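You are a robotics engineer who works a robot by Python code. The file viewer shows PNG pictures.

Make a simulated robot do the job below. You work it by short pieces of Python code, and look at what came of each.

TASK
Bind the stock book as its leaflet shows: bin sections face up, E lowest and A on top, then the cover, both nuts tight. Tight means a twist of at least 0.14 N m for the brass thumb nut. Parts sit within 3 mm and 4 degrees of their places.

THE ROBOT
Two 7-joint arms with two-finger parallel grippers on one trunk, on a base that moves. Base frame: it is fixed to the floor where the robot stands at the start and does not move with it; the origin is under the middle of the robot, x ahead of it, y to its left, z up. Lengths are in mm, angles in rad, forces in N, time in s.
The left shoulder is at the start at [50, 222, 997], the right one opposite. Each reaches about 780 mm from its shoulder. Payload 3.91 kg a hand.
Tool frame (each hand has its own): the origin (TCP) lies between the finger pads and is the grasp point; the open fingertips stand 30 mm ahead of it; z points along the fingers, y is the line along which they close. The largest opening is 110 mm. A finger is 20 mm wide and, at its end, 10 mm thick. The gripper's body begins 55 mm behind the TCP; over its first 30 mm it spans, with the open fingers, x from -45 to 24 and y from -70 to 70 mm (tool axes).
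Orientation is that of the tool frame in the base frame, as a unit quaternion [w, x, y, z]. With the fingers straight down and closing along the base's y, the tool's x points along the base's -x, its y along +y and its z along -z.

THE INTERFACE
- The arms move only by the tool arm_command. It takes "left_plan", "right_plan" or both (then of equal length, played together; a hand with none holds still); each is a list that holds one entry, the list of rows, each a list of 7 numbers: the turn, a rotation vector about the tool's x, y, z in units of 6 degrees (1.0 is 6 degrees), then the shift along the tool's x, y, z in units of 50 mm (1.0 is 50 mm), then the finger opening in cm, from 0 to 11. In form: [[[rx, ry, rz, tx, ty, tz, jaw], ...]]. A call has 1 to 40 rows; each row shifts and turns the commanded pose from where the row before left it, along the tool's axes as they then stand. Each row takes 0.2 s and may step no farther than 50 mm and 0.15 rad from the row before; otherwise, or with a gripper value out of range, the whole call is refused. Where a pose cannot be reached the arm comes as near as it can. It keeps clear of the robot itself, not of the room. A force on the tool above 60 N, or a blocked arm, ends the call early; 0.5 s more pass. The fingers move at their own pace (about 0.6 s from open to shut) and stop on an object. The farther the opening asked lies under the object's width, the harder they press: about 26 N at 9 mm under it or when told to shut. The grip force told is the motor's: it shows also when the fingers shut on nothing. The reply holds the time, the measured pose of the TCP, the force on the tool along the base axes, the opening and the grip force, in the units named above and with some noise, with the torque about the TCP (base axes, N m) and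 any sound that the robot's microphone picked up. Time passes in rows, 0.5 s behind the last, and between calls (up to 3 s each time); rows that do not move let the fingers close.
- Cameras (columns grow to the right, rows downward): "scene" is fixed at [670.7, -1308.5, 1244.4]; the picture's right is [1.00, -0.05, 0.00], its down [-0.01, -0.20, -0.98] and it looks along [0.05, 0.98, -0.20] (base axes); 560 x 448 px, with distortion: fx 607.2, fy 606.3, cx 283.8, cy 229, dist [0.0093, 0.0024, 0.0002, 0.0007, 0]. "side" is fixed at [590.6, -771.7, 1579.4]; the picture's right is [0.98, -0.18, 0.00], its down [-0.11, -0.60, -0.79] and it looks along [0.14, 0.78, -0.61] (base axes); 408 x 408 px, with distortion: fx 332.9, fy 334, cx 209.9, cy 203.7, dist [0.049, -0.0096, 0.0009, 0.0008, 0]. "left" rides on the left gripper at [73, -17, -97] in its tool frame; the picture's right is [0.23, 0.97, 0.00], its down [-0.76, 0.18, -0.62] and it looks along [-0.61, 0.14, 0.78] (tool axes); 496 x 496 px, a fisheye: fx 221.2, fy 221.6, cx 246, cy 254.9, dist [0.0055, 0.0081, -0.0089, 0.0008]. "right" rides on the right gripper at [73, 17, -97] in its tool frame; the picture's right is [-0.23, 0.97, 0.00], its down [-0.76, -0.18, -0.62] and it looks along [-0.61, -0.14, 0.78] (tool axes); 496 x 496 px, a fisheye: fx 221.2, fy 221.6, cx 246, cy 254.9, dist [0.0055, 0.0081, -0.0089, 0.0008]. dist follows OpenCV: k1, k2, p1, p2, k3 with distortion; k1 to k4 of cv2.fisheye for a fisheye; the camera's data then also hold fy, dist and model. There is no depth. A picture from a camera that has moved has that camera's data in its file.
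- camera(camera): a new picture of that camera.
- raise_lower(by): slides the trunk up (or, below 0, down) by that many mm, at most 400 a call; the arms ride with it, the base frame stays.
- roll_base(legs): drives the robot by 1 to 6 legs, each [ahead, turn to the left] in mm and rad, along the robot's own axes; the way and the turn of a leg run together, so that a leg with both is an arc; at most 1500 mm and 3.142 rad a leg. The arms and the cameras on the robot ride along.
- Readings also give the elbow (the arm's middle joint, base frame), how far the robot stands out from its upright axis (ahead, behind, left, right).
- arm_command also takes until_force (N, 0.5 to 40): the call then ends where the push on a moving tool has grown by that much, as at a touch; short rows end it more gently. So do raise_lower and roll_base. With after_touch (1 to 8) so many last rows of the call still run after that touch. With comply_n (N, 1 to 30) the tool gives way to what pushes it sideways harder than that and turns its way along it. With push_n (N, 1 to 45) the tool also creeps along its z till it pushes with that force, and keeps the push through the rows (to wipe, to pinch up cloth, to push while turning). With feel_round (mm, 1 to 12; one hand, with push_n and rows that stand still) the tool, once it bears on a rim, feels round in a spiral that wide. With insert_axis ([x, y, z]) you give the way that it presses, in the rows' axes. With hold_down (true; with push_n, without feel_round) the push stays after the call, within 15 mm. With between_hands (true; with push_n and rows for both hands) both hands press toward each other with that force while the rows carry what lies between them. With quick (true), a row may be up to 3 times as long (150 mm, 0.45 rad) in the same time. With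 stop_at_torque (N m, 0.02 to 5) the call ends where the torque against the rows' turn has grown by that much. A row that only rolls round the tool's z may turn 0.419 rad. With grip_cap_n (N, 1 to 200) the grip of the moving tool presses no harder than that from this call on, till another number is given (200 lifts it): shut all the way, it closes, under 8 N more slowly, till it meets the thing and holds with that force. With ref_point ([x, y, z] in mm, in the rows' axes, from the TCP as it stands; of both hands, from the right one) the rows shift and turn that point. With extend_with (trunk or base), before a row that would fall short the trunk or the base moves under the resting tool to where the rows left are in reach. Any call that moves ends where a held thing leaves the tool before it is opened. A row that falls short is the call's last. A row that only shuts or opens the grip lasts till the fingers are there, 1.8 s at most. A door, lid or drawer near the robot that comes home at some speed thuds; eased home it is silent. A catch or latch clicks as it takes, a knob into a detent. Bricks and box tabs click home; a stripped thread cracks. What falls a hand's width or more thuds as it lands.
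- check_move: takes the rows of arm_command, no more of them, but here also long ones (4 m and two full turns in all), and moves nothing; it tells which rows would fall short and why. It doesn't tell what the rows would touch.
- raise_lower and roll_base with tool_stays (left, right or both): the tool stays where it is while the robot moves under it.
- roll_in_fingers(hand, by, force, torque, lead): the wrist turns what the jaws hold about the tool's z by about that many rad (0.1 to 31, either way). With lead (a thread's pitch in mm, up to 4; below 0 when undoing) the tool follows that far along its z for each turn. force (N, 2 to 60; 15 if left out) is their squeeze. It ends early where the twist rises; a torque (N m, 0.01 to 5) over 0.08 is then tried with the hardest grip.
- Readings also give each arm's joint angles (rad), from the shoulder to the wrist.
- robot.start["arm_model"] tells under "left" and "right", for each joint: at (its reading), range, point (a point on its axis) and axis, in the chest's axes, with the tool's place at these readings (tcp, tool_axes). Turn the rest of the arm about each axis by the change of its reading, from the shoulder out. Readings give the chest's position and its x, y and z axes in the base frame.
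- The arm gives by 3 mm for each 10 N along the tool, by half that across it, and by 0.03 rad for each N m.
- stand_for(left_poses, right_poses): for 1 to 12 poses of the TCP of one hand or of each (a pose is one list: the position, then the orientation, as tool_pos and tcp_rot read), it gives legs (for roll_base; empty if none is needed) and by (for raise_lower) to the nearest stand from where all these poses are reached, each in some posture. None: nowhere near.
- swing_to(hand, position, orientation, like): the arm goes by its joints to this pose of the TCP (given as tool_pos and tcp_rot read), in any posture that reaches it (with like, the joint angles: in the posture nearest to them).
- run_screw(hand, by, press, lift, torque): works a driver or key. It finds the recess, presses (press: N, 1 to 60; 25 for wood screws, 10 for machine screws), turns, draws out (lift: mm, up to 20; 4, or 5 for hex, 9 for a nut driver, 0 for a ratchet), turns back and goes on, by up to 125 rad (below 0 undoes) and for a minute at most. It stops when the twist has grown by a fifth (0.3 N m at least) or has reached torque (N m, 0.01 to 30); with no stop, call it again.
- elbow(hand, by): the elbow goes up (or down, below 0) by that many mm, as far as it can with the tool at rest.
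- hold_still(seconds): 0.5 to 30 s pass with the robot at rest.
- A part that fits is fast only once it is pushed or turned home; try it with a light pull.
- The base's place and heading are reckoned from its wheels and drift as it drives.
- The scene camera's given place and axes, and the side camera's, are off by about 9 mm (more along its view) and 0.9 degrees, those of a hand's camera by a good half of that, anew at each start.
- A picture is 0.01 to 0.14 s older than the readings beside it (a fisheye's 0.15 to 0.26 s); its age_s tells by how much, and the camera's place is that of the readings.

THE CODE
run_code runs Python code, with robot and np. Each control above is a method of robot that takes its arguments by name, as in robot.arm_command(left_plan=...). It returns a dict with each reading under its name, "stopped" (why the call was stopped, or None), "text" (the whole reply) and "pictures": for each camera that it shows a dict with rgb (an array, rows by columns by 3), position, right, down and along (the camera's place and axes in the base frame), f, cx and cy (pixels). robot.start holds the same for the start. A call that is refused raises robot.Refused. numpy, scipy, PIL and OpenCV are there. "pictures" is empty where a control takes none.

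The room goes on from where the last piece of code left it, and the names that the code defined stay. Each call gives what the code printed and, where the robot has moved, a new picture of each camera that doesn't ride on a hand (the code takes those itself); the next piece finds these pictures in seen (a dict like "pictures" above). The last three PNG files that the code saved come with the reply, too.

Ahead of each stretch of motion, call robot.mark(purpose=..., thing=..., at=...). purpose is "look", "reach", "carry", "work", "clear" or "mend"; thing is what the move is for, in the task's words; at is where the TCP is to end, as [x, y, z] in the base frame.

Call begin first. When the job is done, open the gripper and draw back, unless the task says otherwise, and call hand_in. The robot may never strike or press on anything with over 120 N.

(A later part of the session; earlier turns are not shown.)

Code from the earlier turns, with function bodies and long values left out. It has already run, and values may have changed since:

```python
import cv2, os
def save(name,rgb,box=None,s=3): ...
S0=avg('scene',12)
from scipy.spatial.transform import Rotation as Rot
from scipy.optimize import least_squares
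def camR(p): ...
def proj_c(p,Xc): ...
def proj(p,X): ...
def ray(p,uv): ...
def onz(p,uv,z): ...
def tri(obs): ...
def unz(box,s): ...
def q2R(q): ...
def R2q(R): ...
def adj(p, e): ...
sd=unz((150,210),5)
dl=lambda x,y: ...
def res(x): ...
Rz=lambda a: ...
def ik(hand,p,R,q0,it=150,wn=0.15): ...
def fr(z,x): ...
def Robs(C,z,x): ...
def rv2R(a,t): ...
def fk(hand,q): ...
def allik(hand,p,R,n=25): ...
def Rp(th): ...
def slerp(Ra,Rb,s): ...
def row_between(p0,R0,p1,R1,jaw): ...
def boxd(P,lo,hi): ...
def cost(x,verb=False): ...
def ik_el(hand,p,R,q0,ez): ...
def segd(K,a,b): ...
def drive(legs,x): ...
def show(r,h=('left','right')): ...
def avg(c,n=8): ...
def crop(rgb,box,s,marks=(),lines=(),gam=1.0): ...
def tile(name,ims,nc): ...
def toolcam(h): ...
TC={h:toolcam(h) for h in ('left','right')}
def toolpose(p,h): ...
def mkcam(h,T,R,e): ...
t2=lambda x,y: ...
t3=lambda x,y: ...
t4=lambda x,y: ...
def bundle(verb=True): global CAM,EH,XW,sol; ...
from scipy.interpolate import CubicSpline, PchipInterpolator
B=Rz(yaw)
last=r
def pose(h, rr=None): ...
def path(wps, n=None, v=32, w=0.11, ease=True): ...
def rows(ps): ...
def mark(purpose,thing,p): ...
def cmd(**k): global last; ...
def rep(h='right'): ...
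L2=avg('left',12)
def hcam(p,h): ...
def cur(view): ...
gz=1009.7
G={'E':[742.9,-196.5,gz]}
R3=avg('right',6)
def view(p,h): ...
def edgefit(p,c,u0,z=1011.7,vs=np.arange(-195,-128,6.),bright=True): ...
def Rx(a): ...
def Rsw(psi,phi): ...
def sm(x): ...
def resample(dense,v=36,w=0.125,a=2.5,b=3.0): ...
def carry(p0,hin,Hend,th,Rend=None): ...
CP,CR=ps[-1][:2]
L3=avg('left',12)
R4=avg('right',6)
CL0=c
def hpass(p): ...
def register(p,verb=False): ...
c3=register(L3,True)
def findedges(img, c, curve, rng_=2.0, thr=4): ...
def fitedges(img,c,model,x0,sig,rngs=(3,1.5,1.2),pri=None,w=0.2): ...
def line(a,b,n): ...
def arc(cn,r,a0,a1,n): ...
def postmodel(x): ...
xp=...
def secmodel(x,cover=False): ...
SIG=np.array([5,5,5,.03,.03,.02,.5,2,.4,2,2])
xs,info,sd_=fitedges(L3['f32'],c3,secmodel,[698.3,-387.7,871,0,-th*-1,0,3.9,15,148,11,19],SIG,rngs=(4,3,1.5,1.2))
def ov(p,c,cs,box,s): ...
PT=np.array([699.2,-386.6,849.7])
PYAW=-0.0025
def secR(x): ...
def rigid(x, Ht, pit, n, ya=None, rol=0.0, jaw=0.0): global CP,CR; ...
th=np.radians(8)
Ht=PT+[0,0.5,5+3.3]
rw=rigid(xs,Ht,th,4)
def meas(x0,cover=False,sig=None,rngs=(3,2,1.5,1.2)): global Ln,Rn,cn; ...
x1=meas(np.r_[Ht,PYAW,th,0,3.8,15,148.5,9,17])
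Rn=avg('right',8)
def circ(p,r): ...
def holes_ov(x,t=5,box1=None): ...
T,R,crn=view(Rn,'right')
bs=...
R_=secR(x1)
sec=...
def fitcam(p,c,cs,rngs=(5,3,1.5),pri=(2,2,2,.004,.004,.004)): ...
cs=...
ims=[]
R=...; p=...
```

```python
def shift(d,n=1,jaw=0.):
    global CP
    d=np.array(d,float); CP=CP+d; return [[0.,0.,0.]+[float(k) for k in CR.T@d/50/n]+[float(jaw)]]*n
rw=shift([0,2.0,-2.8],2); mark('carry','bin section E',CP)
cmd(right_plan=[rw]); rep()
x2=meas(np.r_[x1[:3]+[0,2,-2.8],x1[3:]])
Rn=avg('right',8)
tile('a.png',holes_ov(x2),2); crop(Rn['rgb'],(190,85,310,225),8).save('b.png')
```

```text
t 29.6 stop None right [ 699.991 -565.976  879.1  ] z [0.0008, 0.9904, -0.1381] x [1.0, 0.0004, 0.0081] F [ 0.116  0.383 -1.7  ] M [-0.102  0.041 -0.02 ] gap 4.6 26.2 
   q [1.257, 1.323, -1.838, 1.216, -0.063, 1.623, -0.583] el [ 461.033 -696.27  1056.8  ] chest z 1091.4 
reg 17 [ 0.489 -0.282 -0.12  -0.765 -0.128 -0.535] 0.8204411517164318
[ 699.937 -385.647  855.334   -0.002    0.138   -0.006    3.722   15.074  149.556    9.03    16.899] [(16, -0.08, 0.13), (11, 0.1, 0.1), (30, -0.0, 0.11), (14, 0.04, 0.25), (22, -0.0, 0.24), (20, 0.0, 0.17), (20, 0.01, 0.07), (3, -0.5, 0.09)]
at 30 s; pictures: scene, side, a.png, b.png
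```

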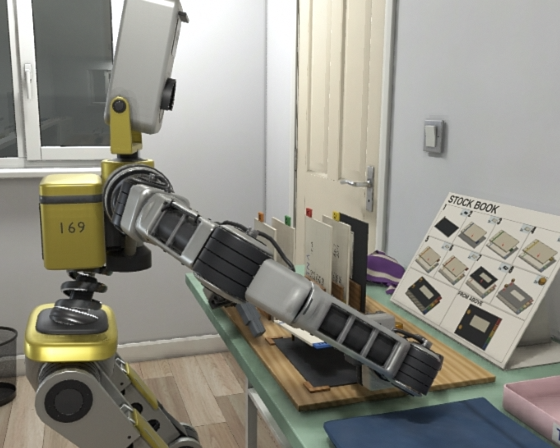

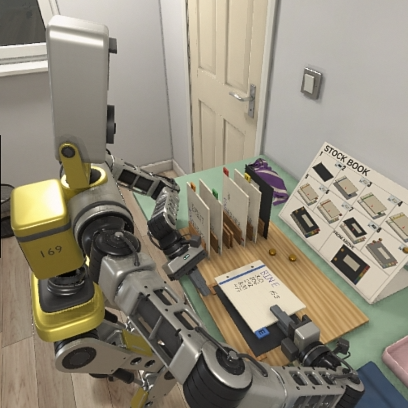

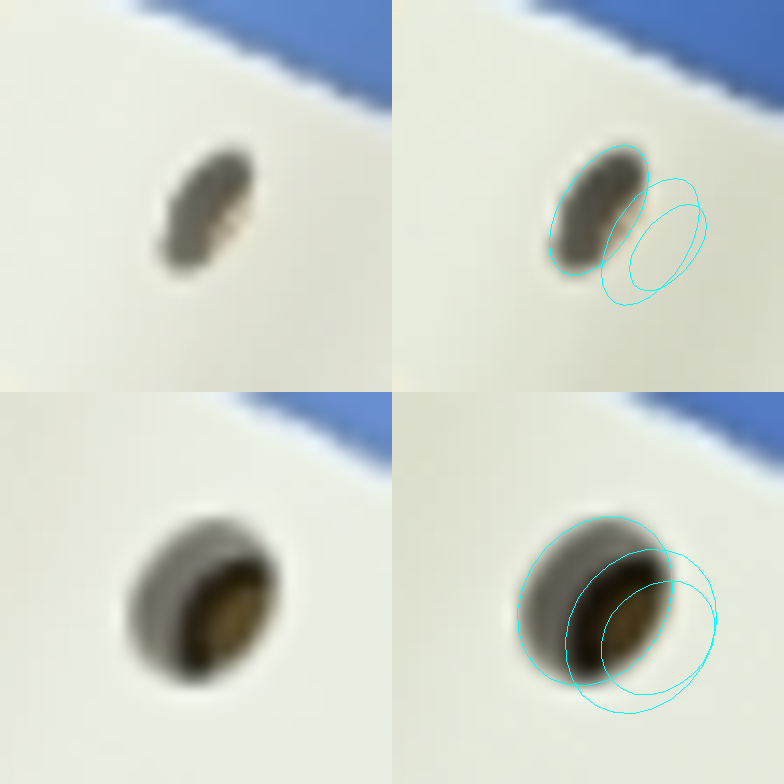

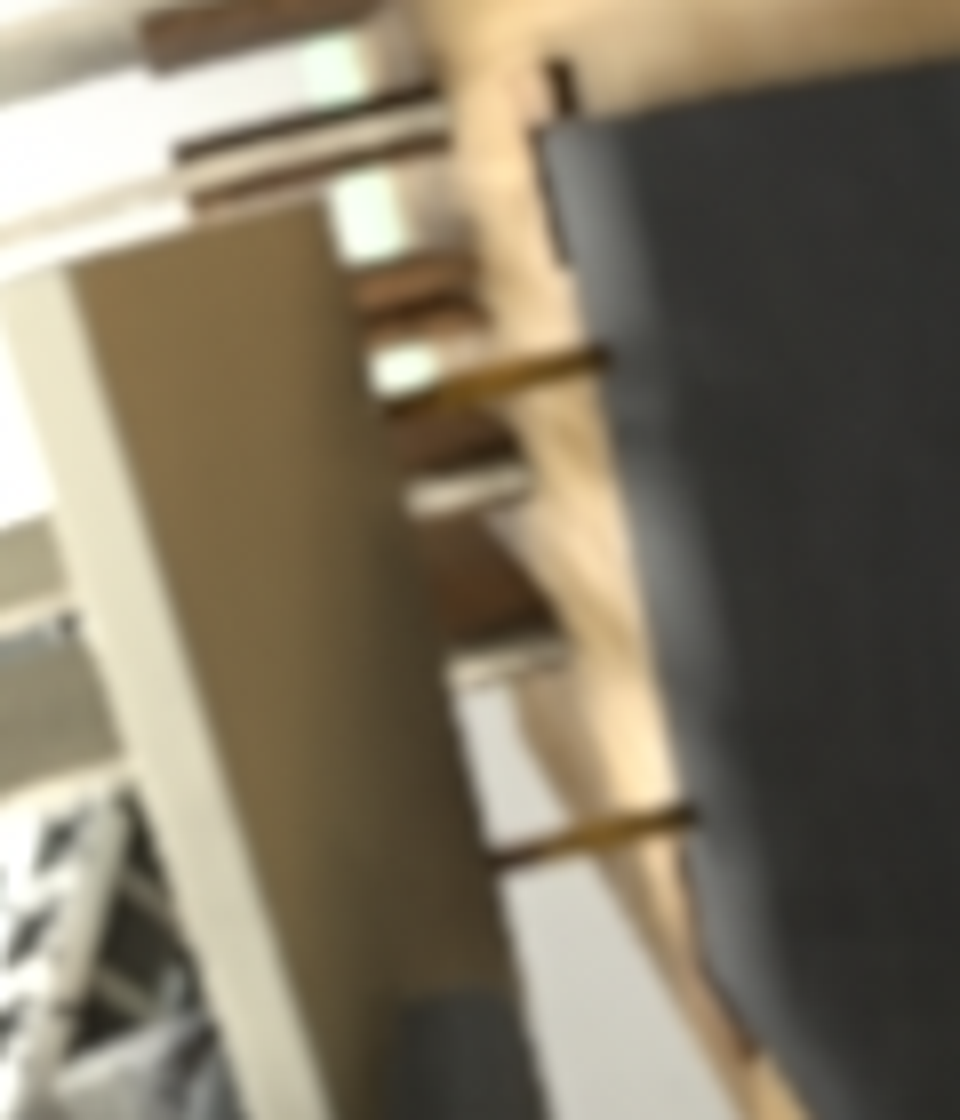

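```python
rw=shift([-0.6,-0.1,-0.3],1)+shift([0,-0.2,-11.5],5); mark('carry','bin section E',CP)
cmd(right_plan=[rw],until_force=2.5); rep()
x3=meas(np.r_[x2[:3]+[-.6,-.3,-11.8],x2[3:]])
Rn=avg('right',4)
crop(Ln['rgb'],(30,30,330,280),4).save('a.png'); save('b.png',Rn['rgb'],None,2)
```

```text
t 31.1 stop None right [ 700.421 -566.628  868.9  ] z [0.0036, 0.9908, -0.1353] x [1.0, -0.0024, 0.0087] F [ 0.016 -1.676  0.4  ] M [-0.04 -0.03  0.01] gap 4.6 26.1 
   q [1.227, 1.306, -1.841, 1.192, -0.052, 1.628, -0.616] el [ 465.437 -697.6   1050.9  ] chest z 1091.4 
reg 16 [ 0.511 -0.228 -0.107 -0.44  -0.054 -0.455] 0.18033984645439366
[ 698.66  -385.694  845.734   -0.002    0.14    -0.005    3.824   15.093  149.449    8.986   16.788] [(13, -0.02, 0.32), (11, 0.11, 0.39), (30, -0.0, 0.12), (14, 0.0, 0.2), (22, 0.01, 0.18), (20, 0.0, 0.15), (20, -0.01, 0.1), 0]
at 31 s; pictures: scene, side, a.png, b.png
```

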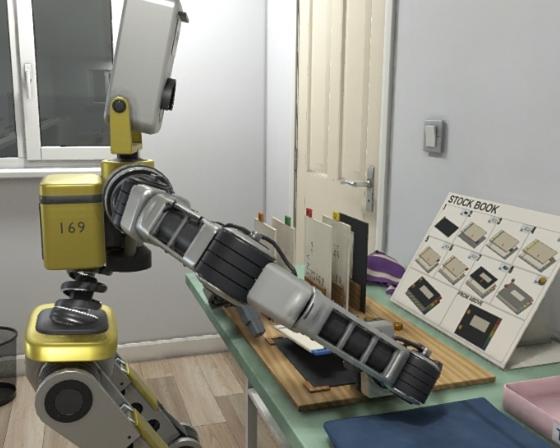

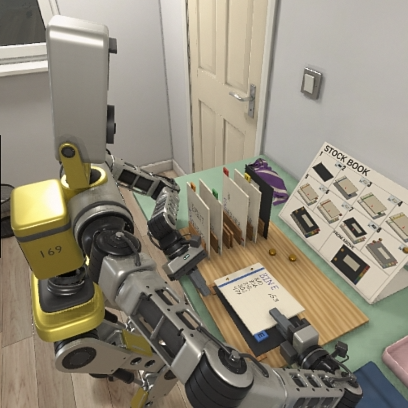

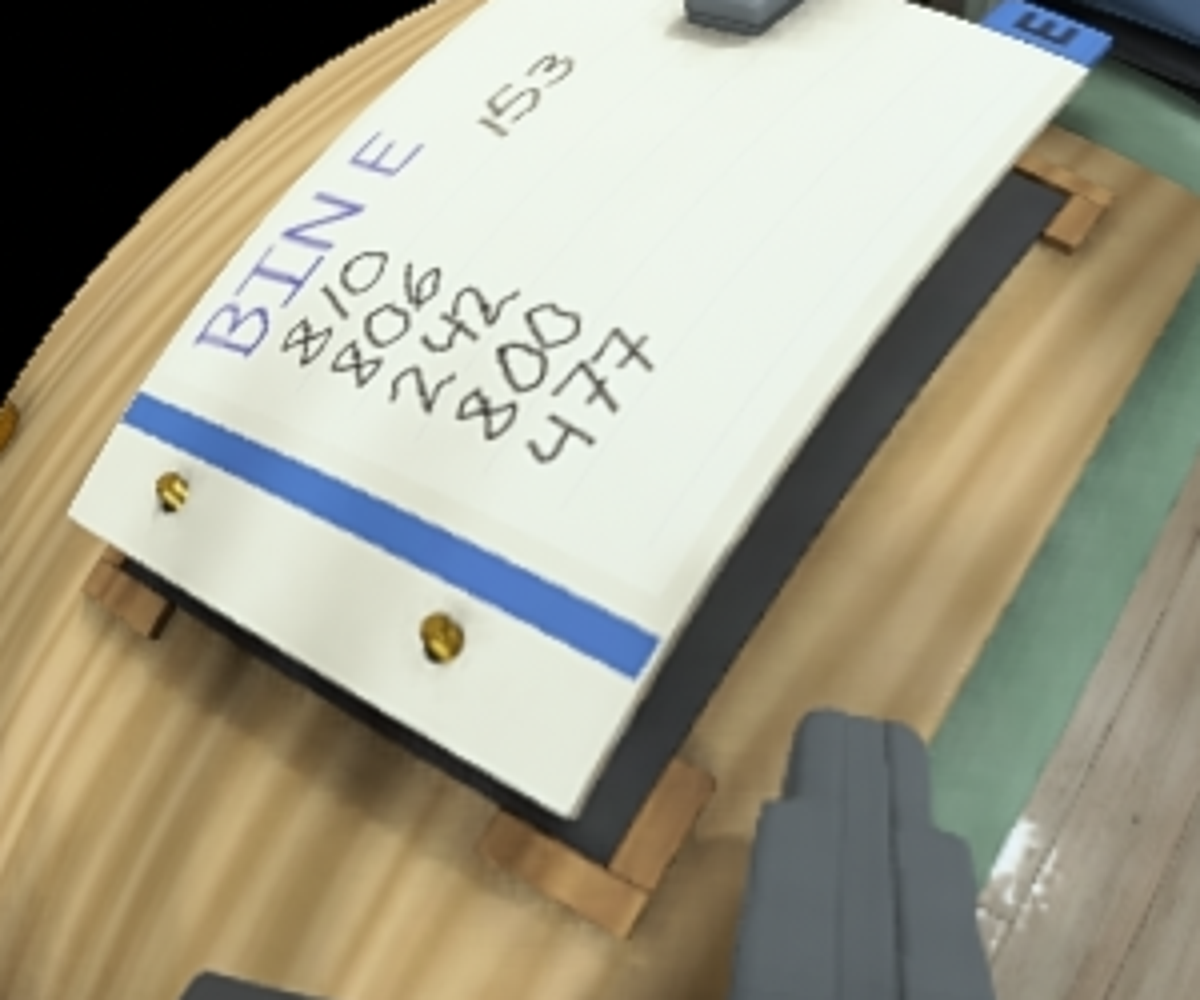

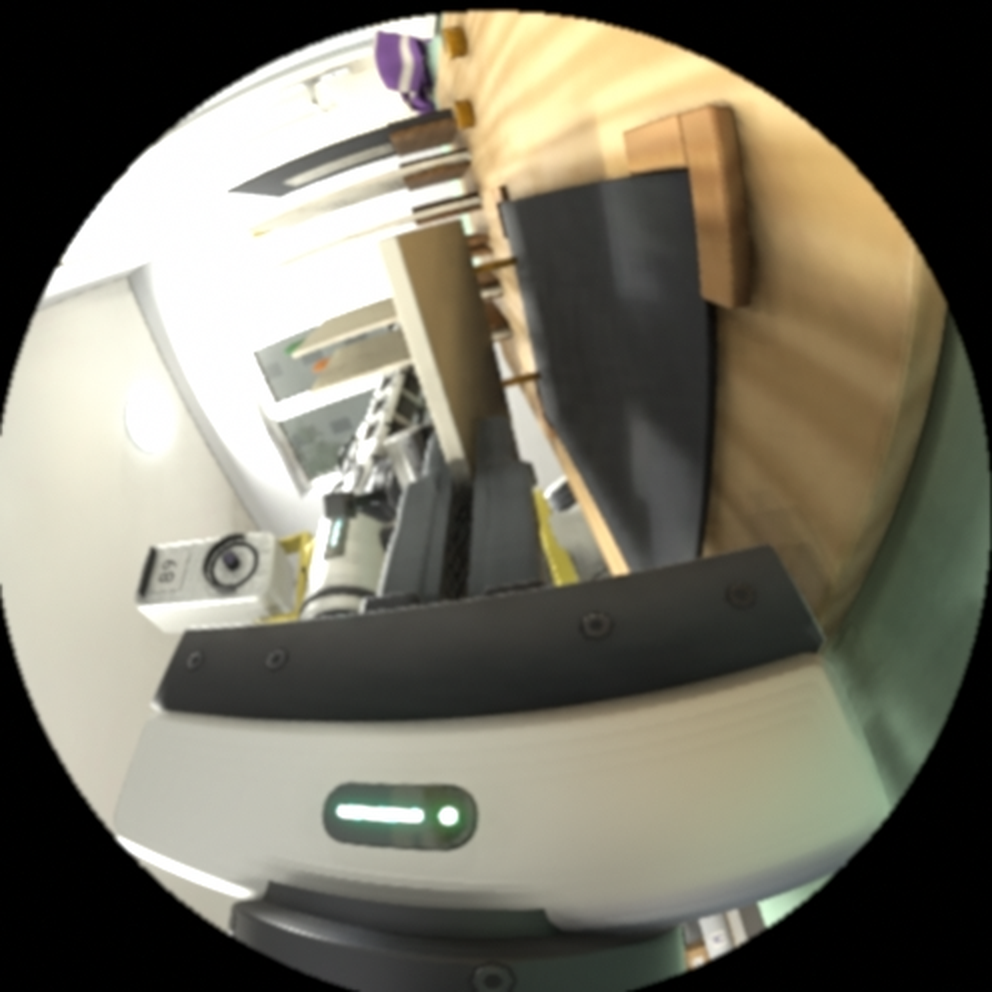

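```python
def release(g,back=46):
    rw=[]
    js=np.linspace(0.5,g,7)[1:]
    for j in js: rw+=shift([0,-0.2,0],1,j)
    for d in np.array([.12,.22,.26,.24,.16])*back: rw+=shift([0,-d,0],1,g)
    return rw
rw=release(6.8); print(robot.check_move(right_plan=[rw])['text'])
mark('clear','bin section E',CP)
cmd(right_plan=[rw]); rep(); print([l for l in last['text'].split('\n') if 'sound' in l or 'hear' in l])
x4=meas(np.r_[699,-386.8,819.5,0,0,0,x3[6:]])
Rn=avg('right',4)
crop(Ln['rgb'],(30,20,350,280),4).save('a.png'); save('b.png',Rn['rgb'],None,2)
```

```text
every row is in reach
t 34.9 stop None right [ 700.235 -612.22   868.3  ] z [0.0022, 0.99, -0.1411] x [1.0, -0.0009, 0.0092] F [-0.275  1.859  4.   ] M [-0.252 -0.039 -0.12 ] gap 68.3 0.0 
   q [1.19, 1.25, -1.824, 0.949, -0.045, 1.81, -0.641] el [ 475.444 -687.982 1042.1  ] chest z 1091.4 
[]
reg 15 [ 0.33   0.021  0.135  0.113 -0.078 -0.051] 0.13296192425381176
[ 700.778 -387.563  817.723   -0.003   -0.005   -0.009    4.02    15.253  148.733    9.236   17.054] [(12, -0.02, 0.13), (9, -0.02, 0.21), (30, 0.02, 0.16), (13, 0.03, 0.25), (24, -0.07, 0.31), (20, 0.01, 0.22), (20, -0.0, 0.14), (4, 0.4, 0.11)]
at 35 s; pictures: scene, side, a.png, b.png
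```

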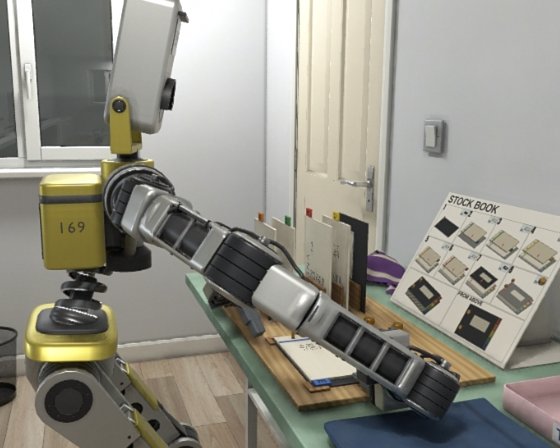

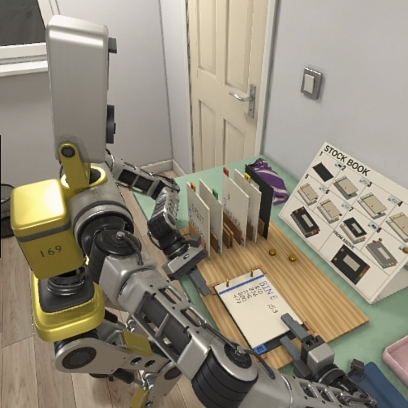

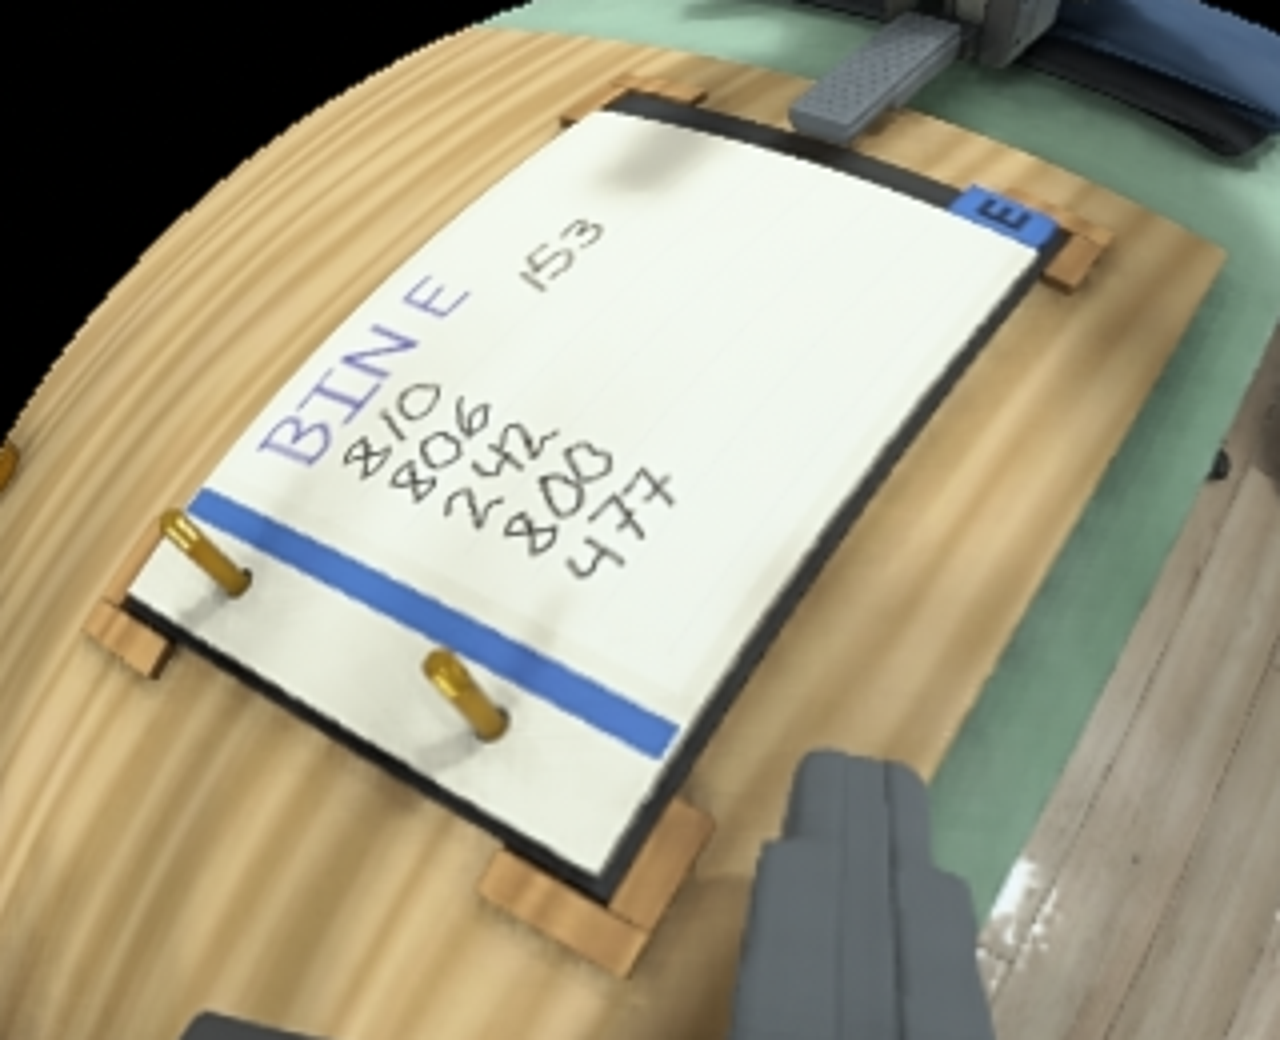

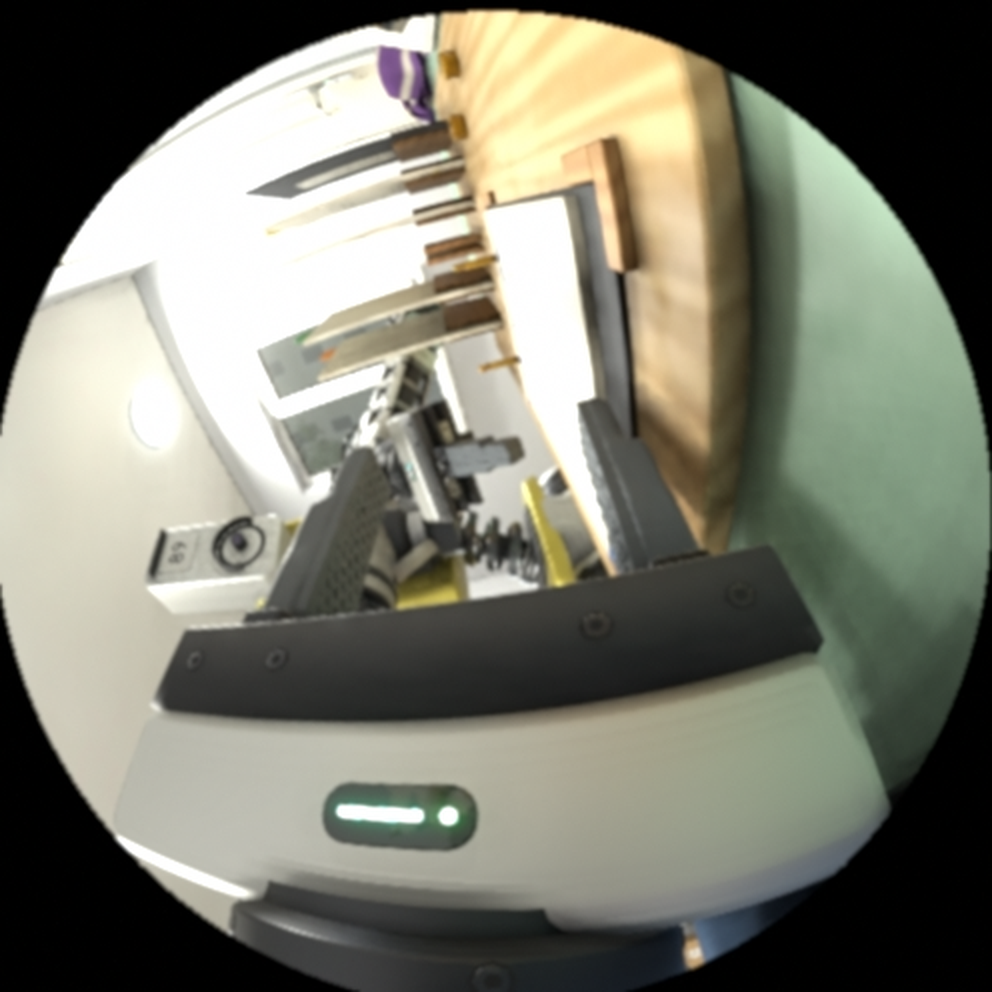

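```python
def tcam(n):
    c=dict(CAM[n]); c['position']=B.T@c['position']
    for k in ('right','down','along'): c[k]=B.T@c[k]
    return c
cS,cD=tcam('scene'),tcam('side')
Sn=avg('scene',6)
tile('a.png',[crop(S0['rgb'],(310,385,560,448),5),crop(Sn['rgb'],(310,385,560,448),5),crop(L2['rgb'],(170,0,420,70),5),crop(Ln['rgb'],(170,0,420,70),5)],1)
print(tri([(cS,np.array([324,424])),(CL0,np.array([852,125])/2.4),(cD,sd(700,992))]))
print(tri([(cS,np.array([324,424])),(CL0,np.array([852,125])/2.4)]))
print(tri([(cS,np.array([485,399])),(cD,sd(1105,757)),(tcam('L1'),np.array([385,45])/2)]))
def back_path(p0,th,g,G_,jaw=2.6):
    G_=np.array(G_,float); u=G_[0]
    t=[0,.8,2.4,4,5.2,6.1,7.2]
    W=np.array([p0,p0+[3,6,32],[p0[0]+40+(u-700)*.1,-555,985],[745+(u-700)*.5,-430,1066],[u+(745-u)*.15,-290,1082],[u,G_[1]-14,1066],G_])
    f=PchipInterpolator(t,W); D=[]; dR=Rot.from_matrix(Rp(th).T@CR).as_rotvec()
    for s in np.linspace(0,7.2,240):
        a=1-np.clip((s-.5)/5.2,0,1); a=0.5*a+0.5*sm(a)
        R=Rsw(a*np.pi/2,a*(np.pi/2-th))@Rot.from_rotvec(dR*a).as_matrix(); D.append((f(s),R,g+(jaw-g)*sm((s-1)/3),22 if s>6.1 else 42))
    return resample(D,v=42,w=0.13)
G['D']=[701.3,-196.8,gz]
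ps=back_path(CP,th,6.8,G['D']); print(len(ps)); print(robot.check_move(right_plan=[rows(ps)])['text'])
for p,R,j in ps: print(p,p+30*R[:,2],round(j,1))
```

```text
(array([ 593.389, -719.774,  830.285]), [array([ 5.1, -6. ]), array([-8.5, -5.4]), array([-9.5,  7.6])])
(array([ 580.612, -727.846,  826.649]), [array([-1.3,  0.6]), array([-0.8, -1. ])])
(array([ 848.202, -719.216,  819.471]), [array([-2.3,  0.7]), array([1.1, 0.8]), array([-1.2, -0.6])])
24
every row is in reach
[ 700.093 -612.461  868.587] [ 700.218 -582.752  864.42 ] 6.8
[ 700.81  -610.975  881.824] [ 700.936 -581.266  877.657] 6.8
[ 703.177 -606.307  901.18 ] [ 701.664 -576.886  895.516] 6.8
[ 710.432 -598.674  921.259] [ 706.205 -570.128  913.057] 6.7
[ 720.578 -588.722  939.539] [ 713.842 -561.507  928.861] 6.4
[ 730.008 -577.648  956.385] [ 721.049 -552.176  943.312] 5.9
[ 736.986 -565.976  971.91 ] [ 726.156 -542.599  956.54 ] 5.4
[ 740.352 -553.981  986.144] [ 728.064 -532.981  968.593] 4.9
[ 741.801 -539.873 1000.703] [ 728.512 -521.454  981.104] 4.3
[ 743.049 -522.723 1016.031] [ 729.243 -507.002  994.531] 3.8
[ 744.084 -503.094 1031.15 ] [ 730.26  -490.097 1007.913] 3.4
[ 744.886 -481.382 1045.119] [ 731.539 -471.046 1020.319] 3.0
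[ 745.423 -457.916 1056.922] [ 733.028 -450.087 1030.749] 2.7
[ 745.647 -432.955 1065.315] [ 734.643 -427.397 1037.965] 2.6
[ 741.965 -403.939 1070.956] [ 732.741 -400.339 1042.638] 2.6
[ 730.898 -367.731 1076.236] [ 723.779 -365.711 1047.163] 2.6
[ 717.318 -328.447 1080.273] [ 712.444 -327.534 1050.686] 2.6
[ 707.622 -287.948 1081.982] [ 705.141 -287.714 1052.086] 2.6
[ 703.678 -246.62  1077.839] [ 703.255 -246.612 1047.842] 2.6
[ 701.3   -209.461 1064.336] [ 701.3   -209.461 1034.336] 2.6
[ 701.3   -200.806 1044.384] [ 701.3   -200.806 1014.384] 2.6
[ 701.3   -197.576 1025.719] [ 701.3   -197.576  995.719] 2.6
[ 701.3   -196.857 1014.075] [ 701.3   -196.857  984.075] 2.6
[ 701.3 -196.8 1009.7] [ 701.3 -196.8  979.7] 2.6
at 35 s; pictures: scene, side, a.png
```

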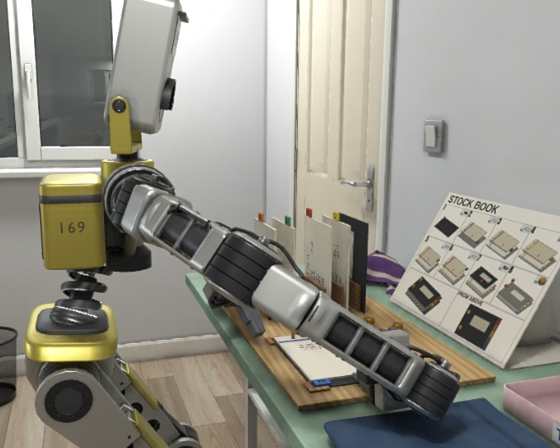

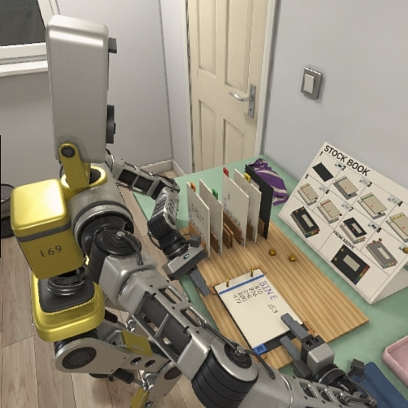

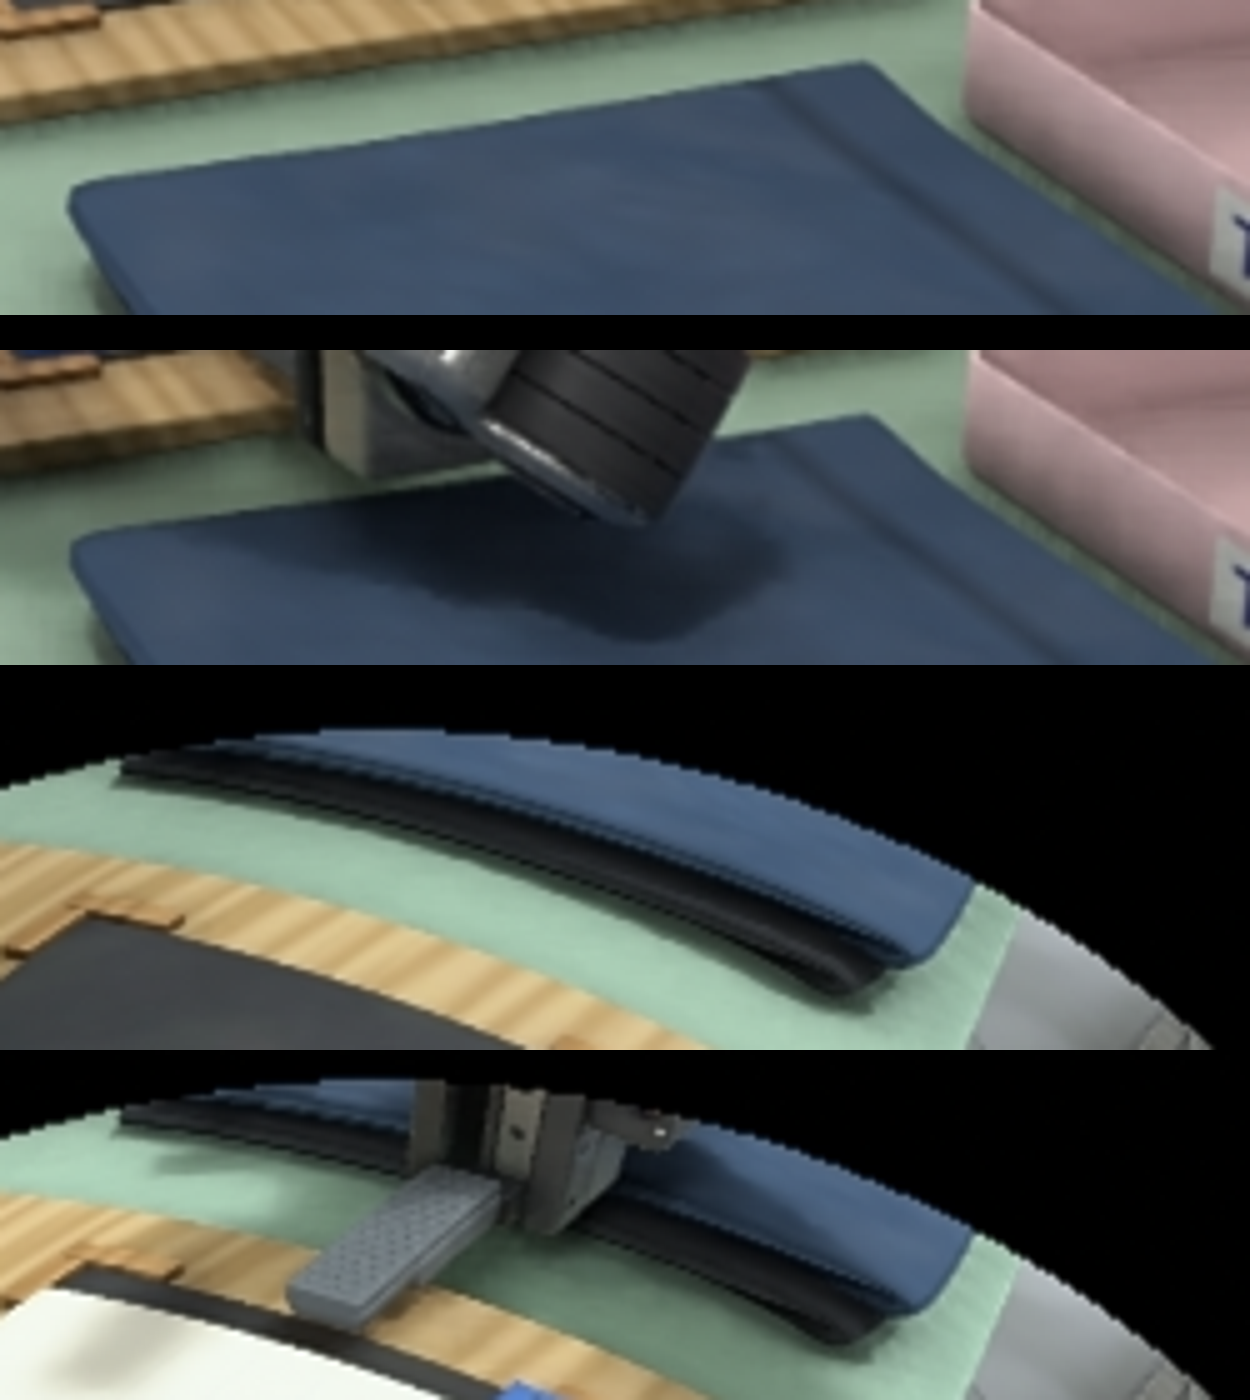

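```python
mark('reach','bin section D',G['D'])
cmd(right_plan=[rows(ps)]); rep(); CP,CR=ps[-1][:2]
def ingrip(p,vs=np.arange(30,68,4.),ztop=-2.,bright=True,hw=74):
    # top edge of the section in the tool's axes
    c=adj(TC['right'],EH['right']); g=p['f32'].mean(2); out=[]; sg_=1 if bright else -1
    for x in vs:
        ys=np.arange(-9,9.01,.1); uv=proj(c,np.c_[np.full_like(ys,x),ys,np.full_like(ys,ztop)]).astype(np.float32)
        I=cv2.remap(g,uv[:,0][None],uv[:,1][None],cv2.INTER_CUBIC)[0]; d=np.convolve(np.gradient(I),np.ones(7)/7,'same')*sg_
        out.append((x,ys[d.argmax()],ys[d.argmin()]))
    out=np.array(out); k=np.polyfit(out[:,0],out[:,1:].mean(1),1)
    xx=np.arange(64,86,.1); uv=proj(c,np.c_[xx,np.polyval(k,xx),np.full_like(xx,ztop)]).astype(np.float32)
    I=cv2.remap(g,uv[:,0][None],uv[:,1][None],cv2.INTER_CUBIC)[0]; d=np.convolve(np.gradient(I),np.ones(7)/7,'same')*sg_
    res=dict(y=k[1],slope=k[0],w=np.median(out[:,2]-out[:,1]),x=xx[d.argmin()]-hw,rms=np.std(out[:,1:].mean(1)-np.polyval(k,out[:,0]))); print({a:round(float(b),3) for a,b in res.items()}); return res
print('E'); ingrip(R3)
Rn=avg('right',6); gi=ingrip(Rn); print(view(Rn,'right')[:2]); save('a.png',Rn['rgb'],None,2)
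```

```text
t 39.8 stop None right [ 700.131 -197.385 1008.9  ] z [-0.0016, -0.0012, -1.0] x [-0.0006, 1.0, -0.0012] F [ 0.181 -0.786  0.3  ] M [-0.034 -0.042 -0.01 ] gap 27.0 0.0 
   q [2.026, 0.279, -1.7, 1.778, -1.141, 1.487, -0.138] el [ 644.015 -479.089 1216.7  ] chest z 1088.8 
E
{'y': -0.343, 'slope': 0.004, 'w': 4.9, 'x': -1.2, 'rms': 0.052}
{'y': 1.531, 'slope': 0.005, 'w': 4.85, 'x': 1.0, 'rms': 0.061}
(array([ 700.101, -197.026, 1009.397]), array([[ 0.001,  1.   , -0.001],
       [ 1.   , -0.001, -0.001],
       [-0.001, -0.001, -1.   ]]))
at 40 s; pictures: scene, side, a.png
```

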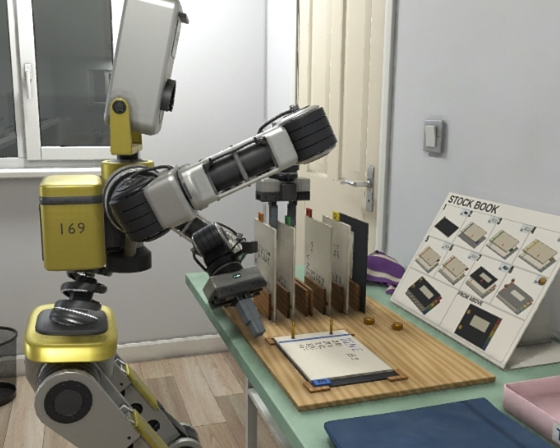

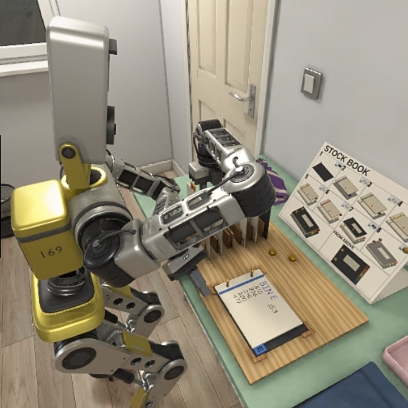

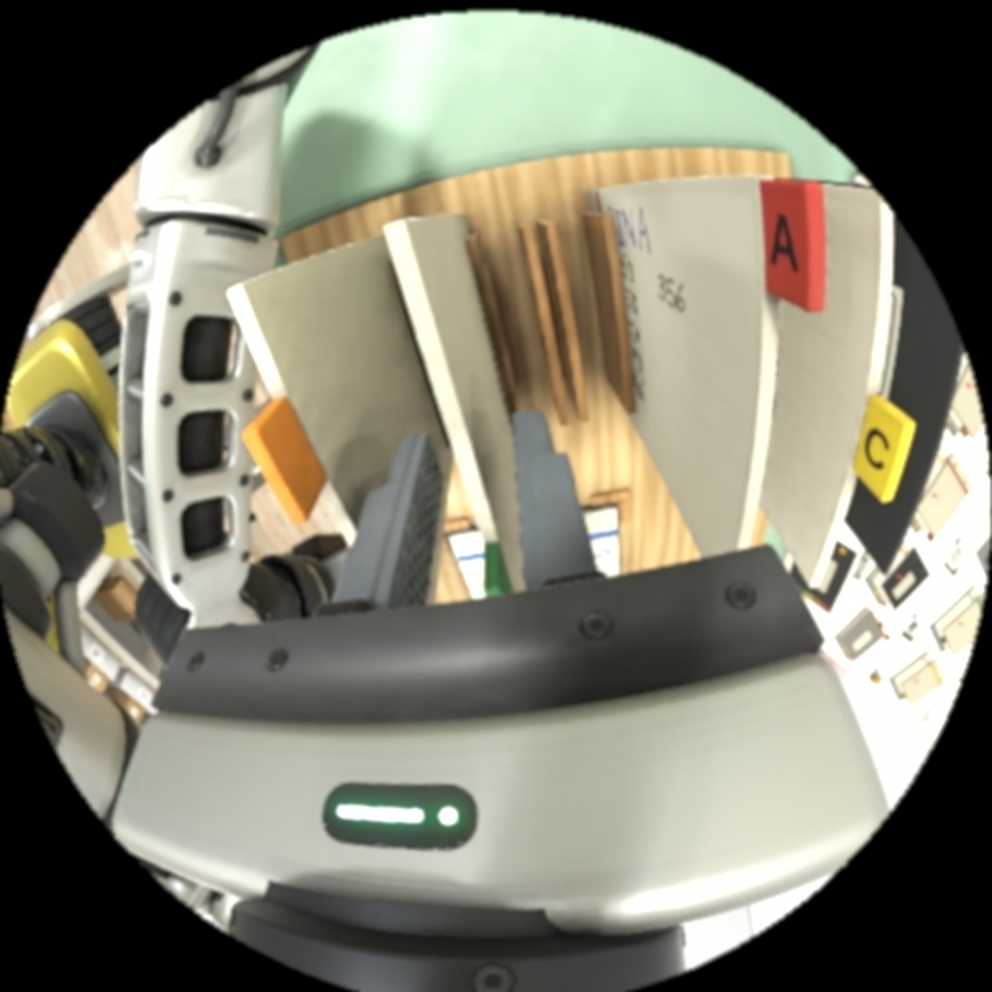

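```python
def grip(name,dy):
    rw=shift([dy,0,0],1,1.6)+shift([0,0,0],1,0.)+shift([0,0,0],1,0.)
    mark('reach',name,CP); cmd(right_plan=[rw]); rep()
def bring(name,hin,Hc,cover=False):
    global CP,CR,ps
    Rend=Rz(-0.004)@Rp(th)
    ps=carry(CP,hin,np.array(Hc),th,Rend); t=robot.check_move(right_plan=[rows(ps)])['text']; print(len(ps),t)
    assert t.startswith('every')
    mark('carry',name,ps[-1][0]); cmd(right_plan=[rows(ps)]); rep(); CP,CR=ps[-1][:2]
grip('bin section D',1.3)
assert 3.5<last['right_finger_gap']<5.5
Hc=np.array([700.3,-385.05,858.8])
bring('bin section D',[gi['x'],0,183.5],Hc)
XS=np.r_[699.2,-386,859,PYAW,th,0,3.75,15,149.4,9,16.9]
xa=meas(XS,rngs=(5,3,2,1.5,1.2))
tile('a.png',holes_ov(xa),2); ov(Ln,cn,secmodel(xa),(25,30,330,250),4).save('b.png')
```

```text
t 40.7 stop None right [ 702.805 -196.834 1008.5  ] z [-0.0016, -0.0012, -1.0] x [-0.0006, 1.0, -0.0012] F [ 0.65  -0.614 -0.2  ] M [-0.019  0.006 -0.02 ] gap 4.8 26.3 
   q [2.025, 0.279, -1.7, 1.773, -1.141, 1.489, -0.143] el [ 644.015 -479.089 1216.7  ] chest z 1088.8 
27 every row is in reach
t 46.4 stop None right [ 697.804 -568.031  885.7  ] z [0.003, 0.9906, -0.1369] x [1.0, -0.003, -0.0] F [ 0.372 -0.844 -1.1  ] M [-0.069 -0.021 -0.01 ] gap 4.8 26.0 
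   q [1.237, 1.337, -1.799, 1.227, -0.075, 1.63, -0.562] el [ 458.213 -698.344 1057.8  ] chest z 1090.0 
reg 15 [ 0.097 -0.259  0.136 -0.377  0.292 -0.404] 0.19918431866603822
[ 701.417 -387.192  857.65     0.005    0.142   -0.014    3.774   15.161  147.853    9.235   17.269] [(16, 0.0, 0.18), (12, 0.08, 0.18), (30, -0.01, 0.15), (14, 0.1, 0.21), (23, 0.05, 0.16), (20, 0.0, 0.11), (20, 0.01, 0.17), (5, -0.58, 0.05)]
at 46 s; pictures: scene, side, a.png, b.png
```

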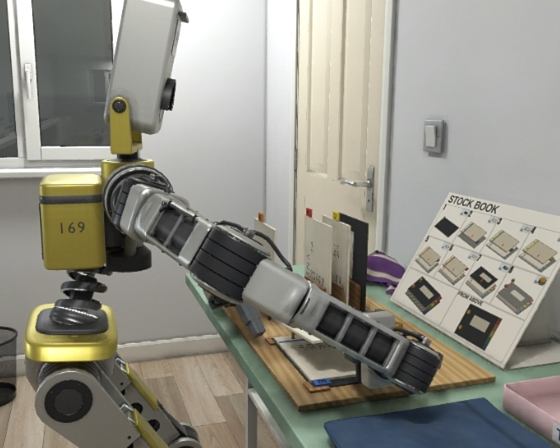

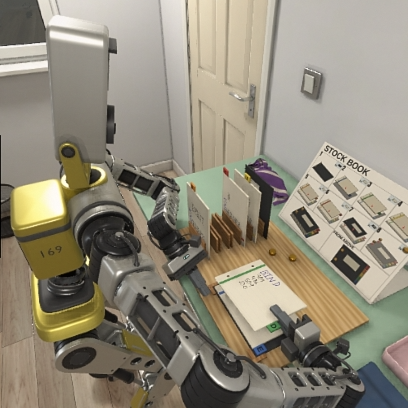

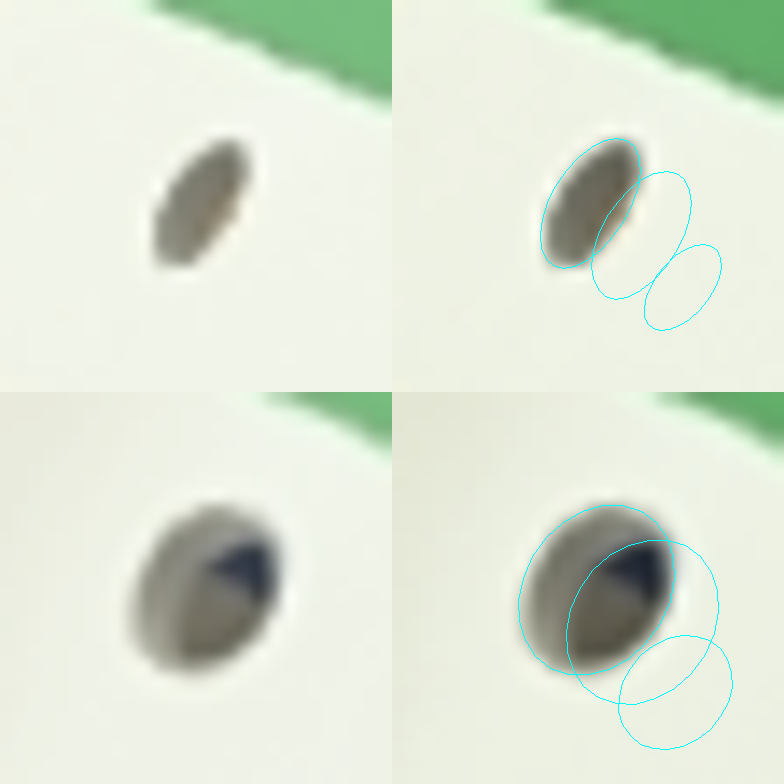

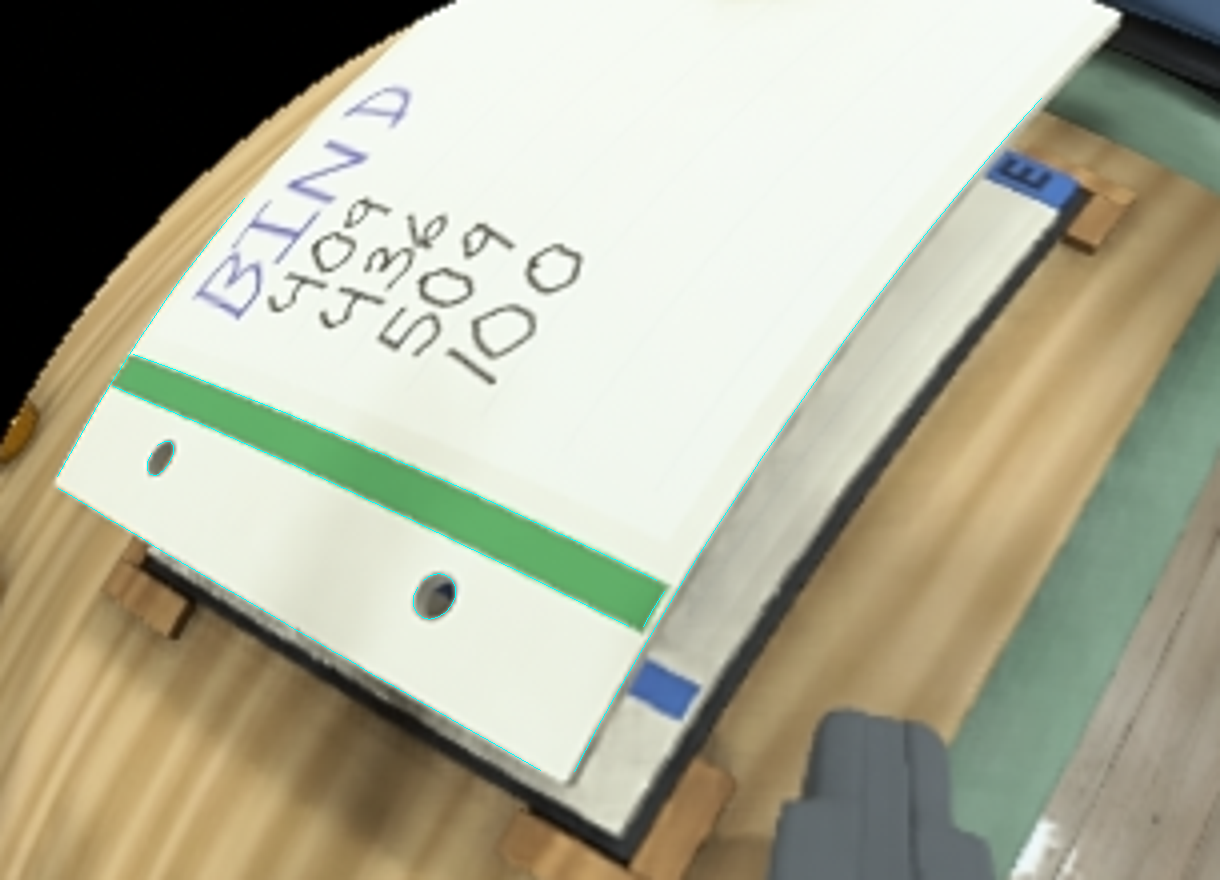

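```python
def secmodel2(x):
    u,v,z,ya,pit,rol,r,dh,Wf,s1,s2,Ws,Wn=x
    R=secR(x); o_=np.array([u,v,z])
    cs=[arc([-40,0,0],r,0,2*np.pi*15/16,16),arc([40,0,0],r,0,2*np.pi*11/12,12),line([-70,dh,0],[70,dh,0],30),line([Wf,dh-2,0],[Wf,-60,0],14),
        line([-Wn,dh-2,0],[-Wn,-150,0],24),line([-70,-s1,0],[70,-s1,0],20),line([-70,-s2,0],[70,-s2,0],20),line([-Ws,-s1-1,0],[-Ws,-s2+1,0],7)]
    return [(X@R.T+o_,T@R.T) for X,T in cs]
SG0=np.array([5,5,5,.03,.03,.001,.3,.3,.3,.3,.3,1,1])
for nm,p,c,x in [('E',L3,c3,xs),('D',Ln,cn,xa)]:
  for rol in (0.004,-0.004,-0.012):
    x_,info,sd_=fitedges(p['f32'],c,secmodel2,np.r_[x[:5],rol,3.73,15,74.5,9.04,16.93,73,74],SG0,rngs=(2,1.5,1.2)); print(nm,x_,[k[1:] if k else 0 for k in info])
Rn=avg('right',8); crop(Rn['rgb'],(190,85,310,225),8).save('b.png')
```

```text
E [ 697.656 -387.364  871.025    0.002    0.173    0.004    3.708   14.962   74.5      9.021   16.897   73.687   74.824] [(0.01, 0.1), (0.1, 0.15), (-0.0, 0.13), 0, (0.02, 0.08), (0.01, 0.09), (0.0, 0.09), (-0.0, 0.08)]
E [ 697.948 -387.43   870.726    0.002    0.173    0.001    3.717   14.995   74.5      9.044   16.954   73.782   74.907] [(0.01, 0.13), (0.1, 0.17), (0.01, 0.12), 0, (0.02, 0.11), (-0.01, 0.1), (-0.0, 0.09), (-0.0, 0.08)]
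E [ 697.889 -387.425  870.783    0.002    0.173    0.002    3.714   15.      74.5      9.037   16.936   73.761   74.894] [(0.01, 0.12), (0.11, 0.15), (-0.0, 0.12), 0, (0.0, 0.1), (-0.0, 0.09), (-0.01, 0.09), (-0.02, 0.08)]
D [ 699.675 -386.816  859.466    0.005    0.142    0.004    3.714   14.915   74.922    9.056   16.969   73.695   73.596] [(0.01, 0.15), (0.02, 0.11), (-0.0, 0.11), (0.01, 0.2), (0.01, 0.0), (-0.0, 0.09), (-0.01, 0.12), (-0.04, 0.12)]
D [ 700.468 -386.982  858.574    0.005    0.14    -0.004    3.726   15.012   74.784    9.141   17.128   73.943   73.856] [(0.01, 0.17), (0.02, 0.11), (-0.02, 0.11), (0.03, 0.22), (0.0, 0.0), (-0.01, 0.11), (0.01, 0.13), (0.02, 0.1)]
D [ 700.106 -386.897  858.979    0.005    0.141   -0.       3.717   14.955   74.834    9.113   17.053   73.829   73.716] [(0.0, 0.16), (0.02, 0.11), (0.0, 0.11), (-0.0, 0.22), (0.01, 0.0), (-0.01, 0.09), (-0.01, 0.12), (-0.01, 0.12)]
at 46 s; pictures: b.png
```

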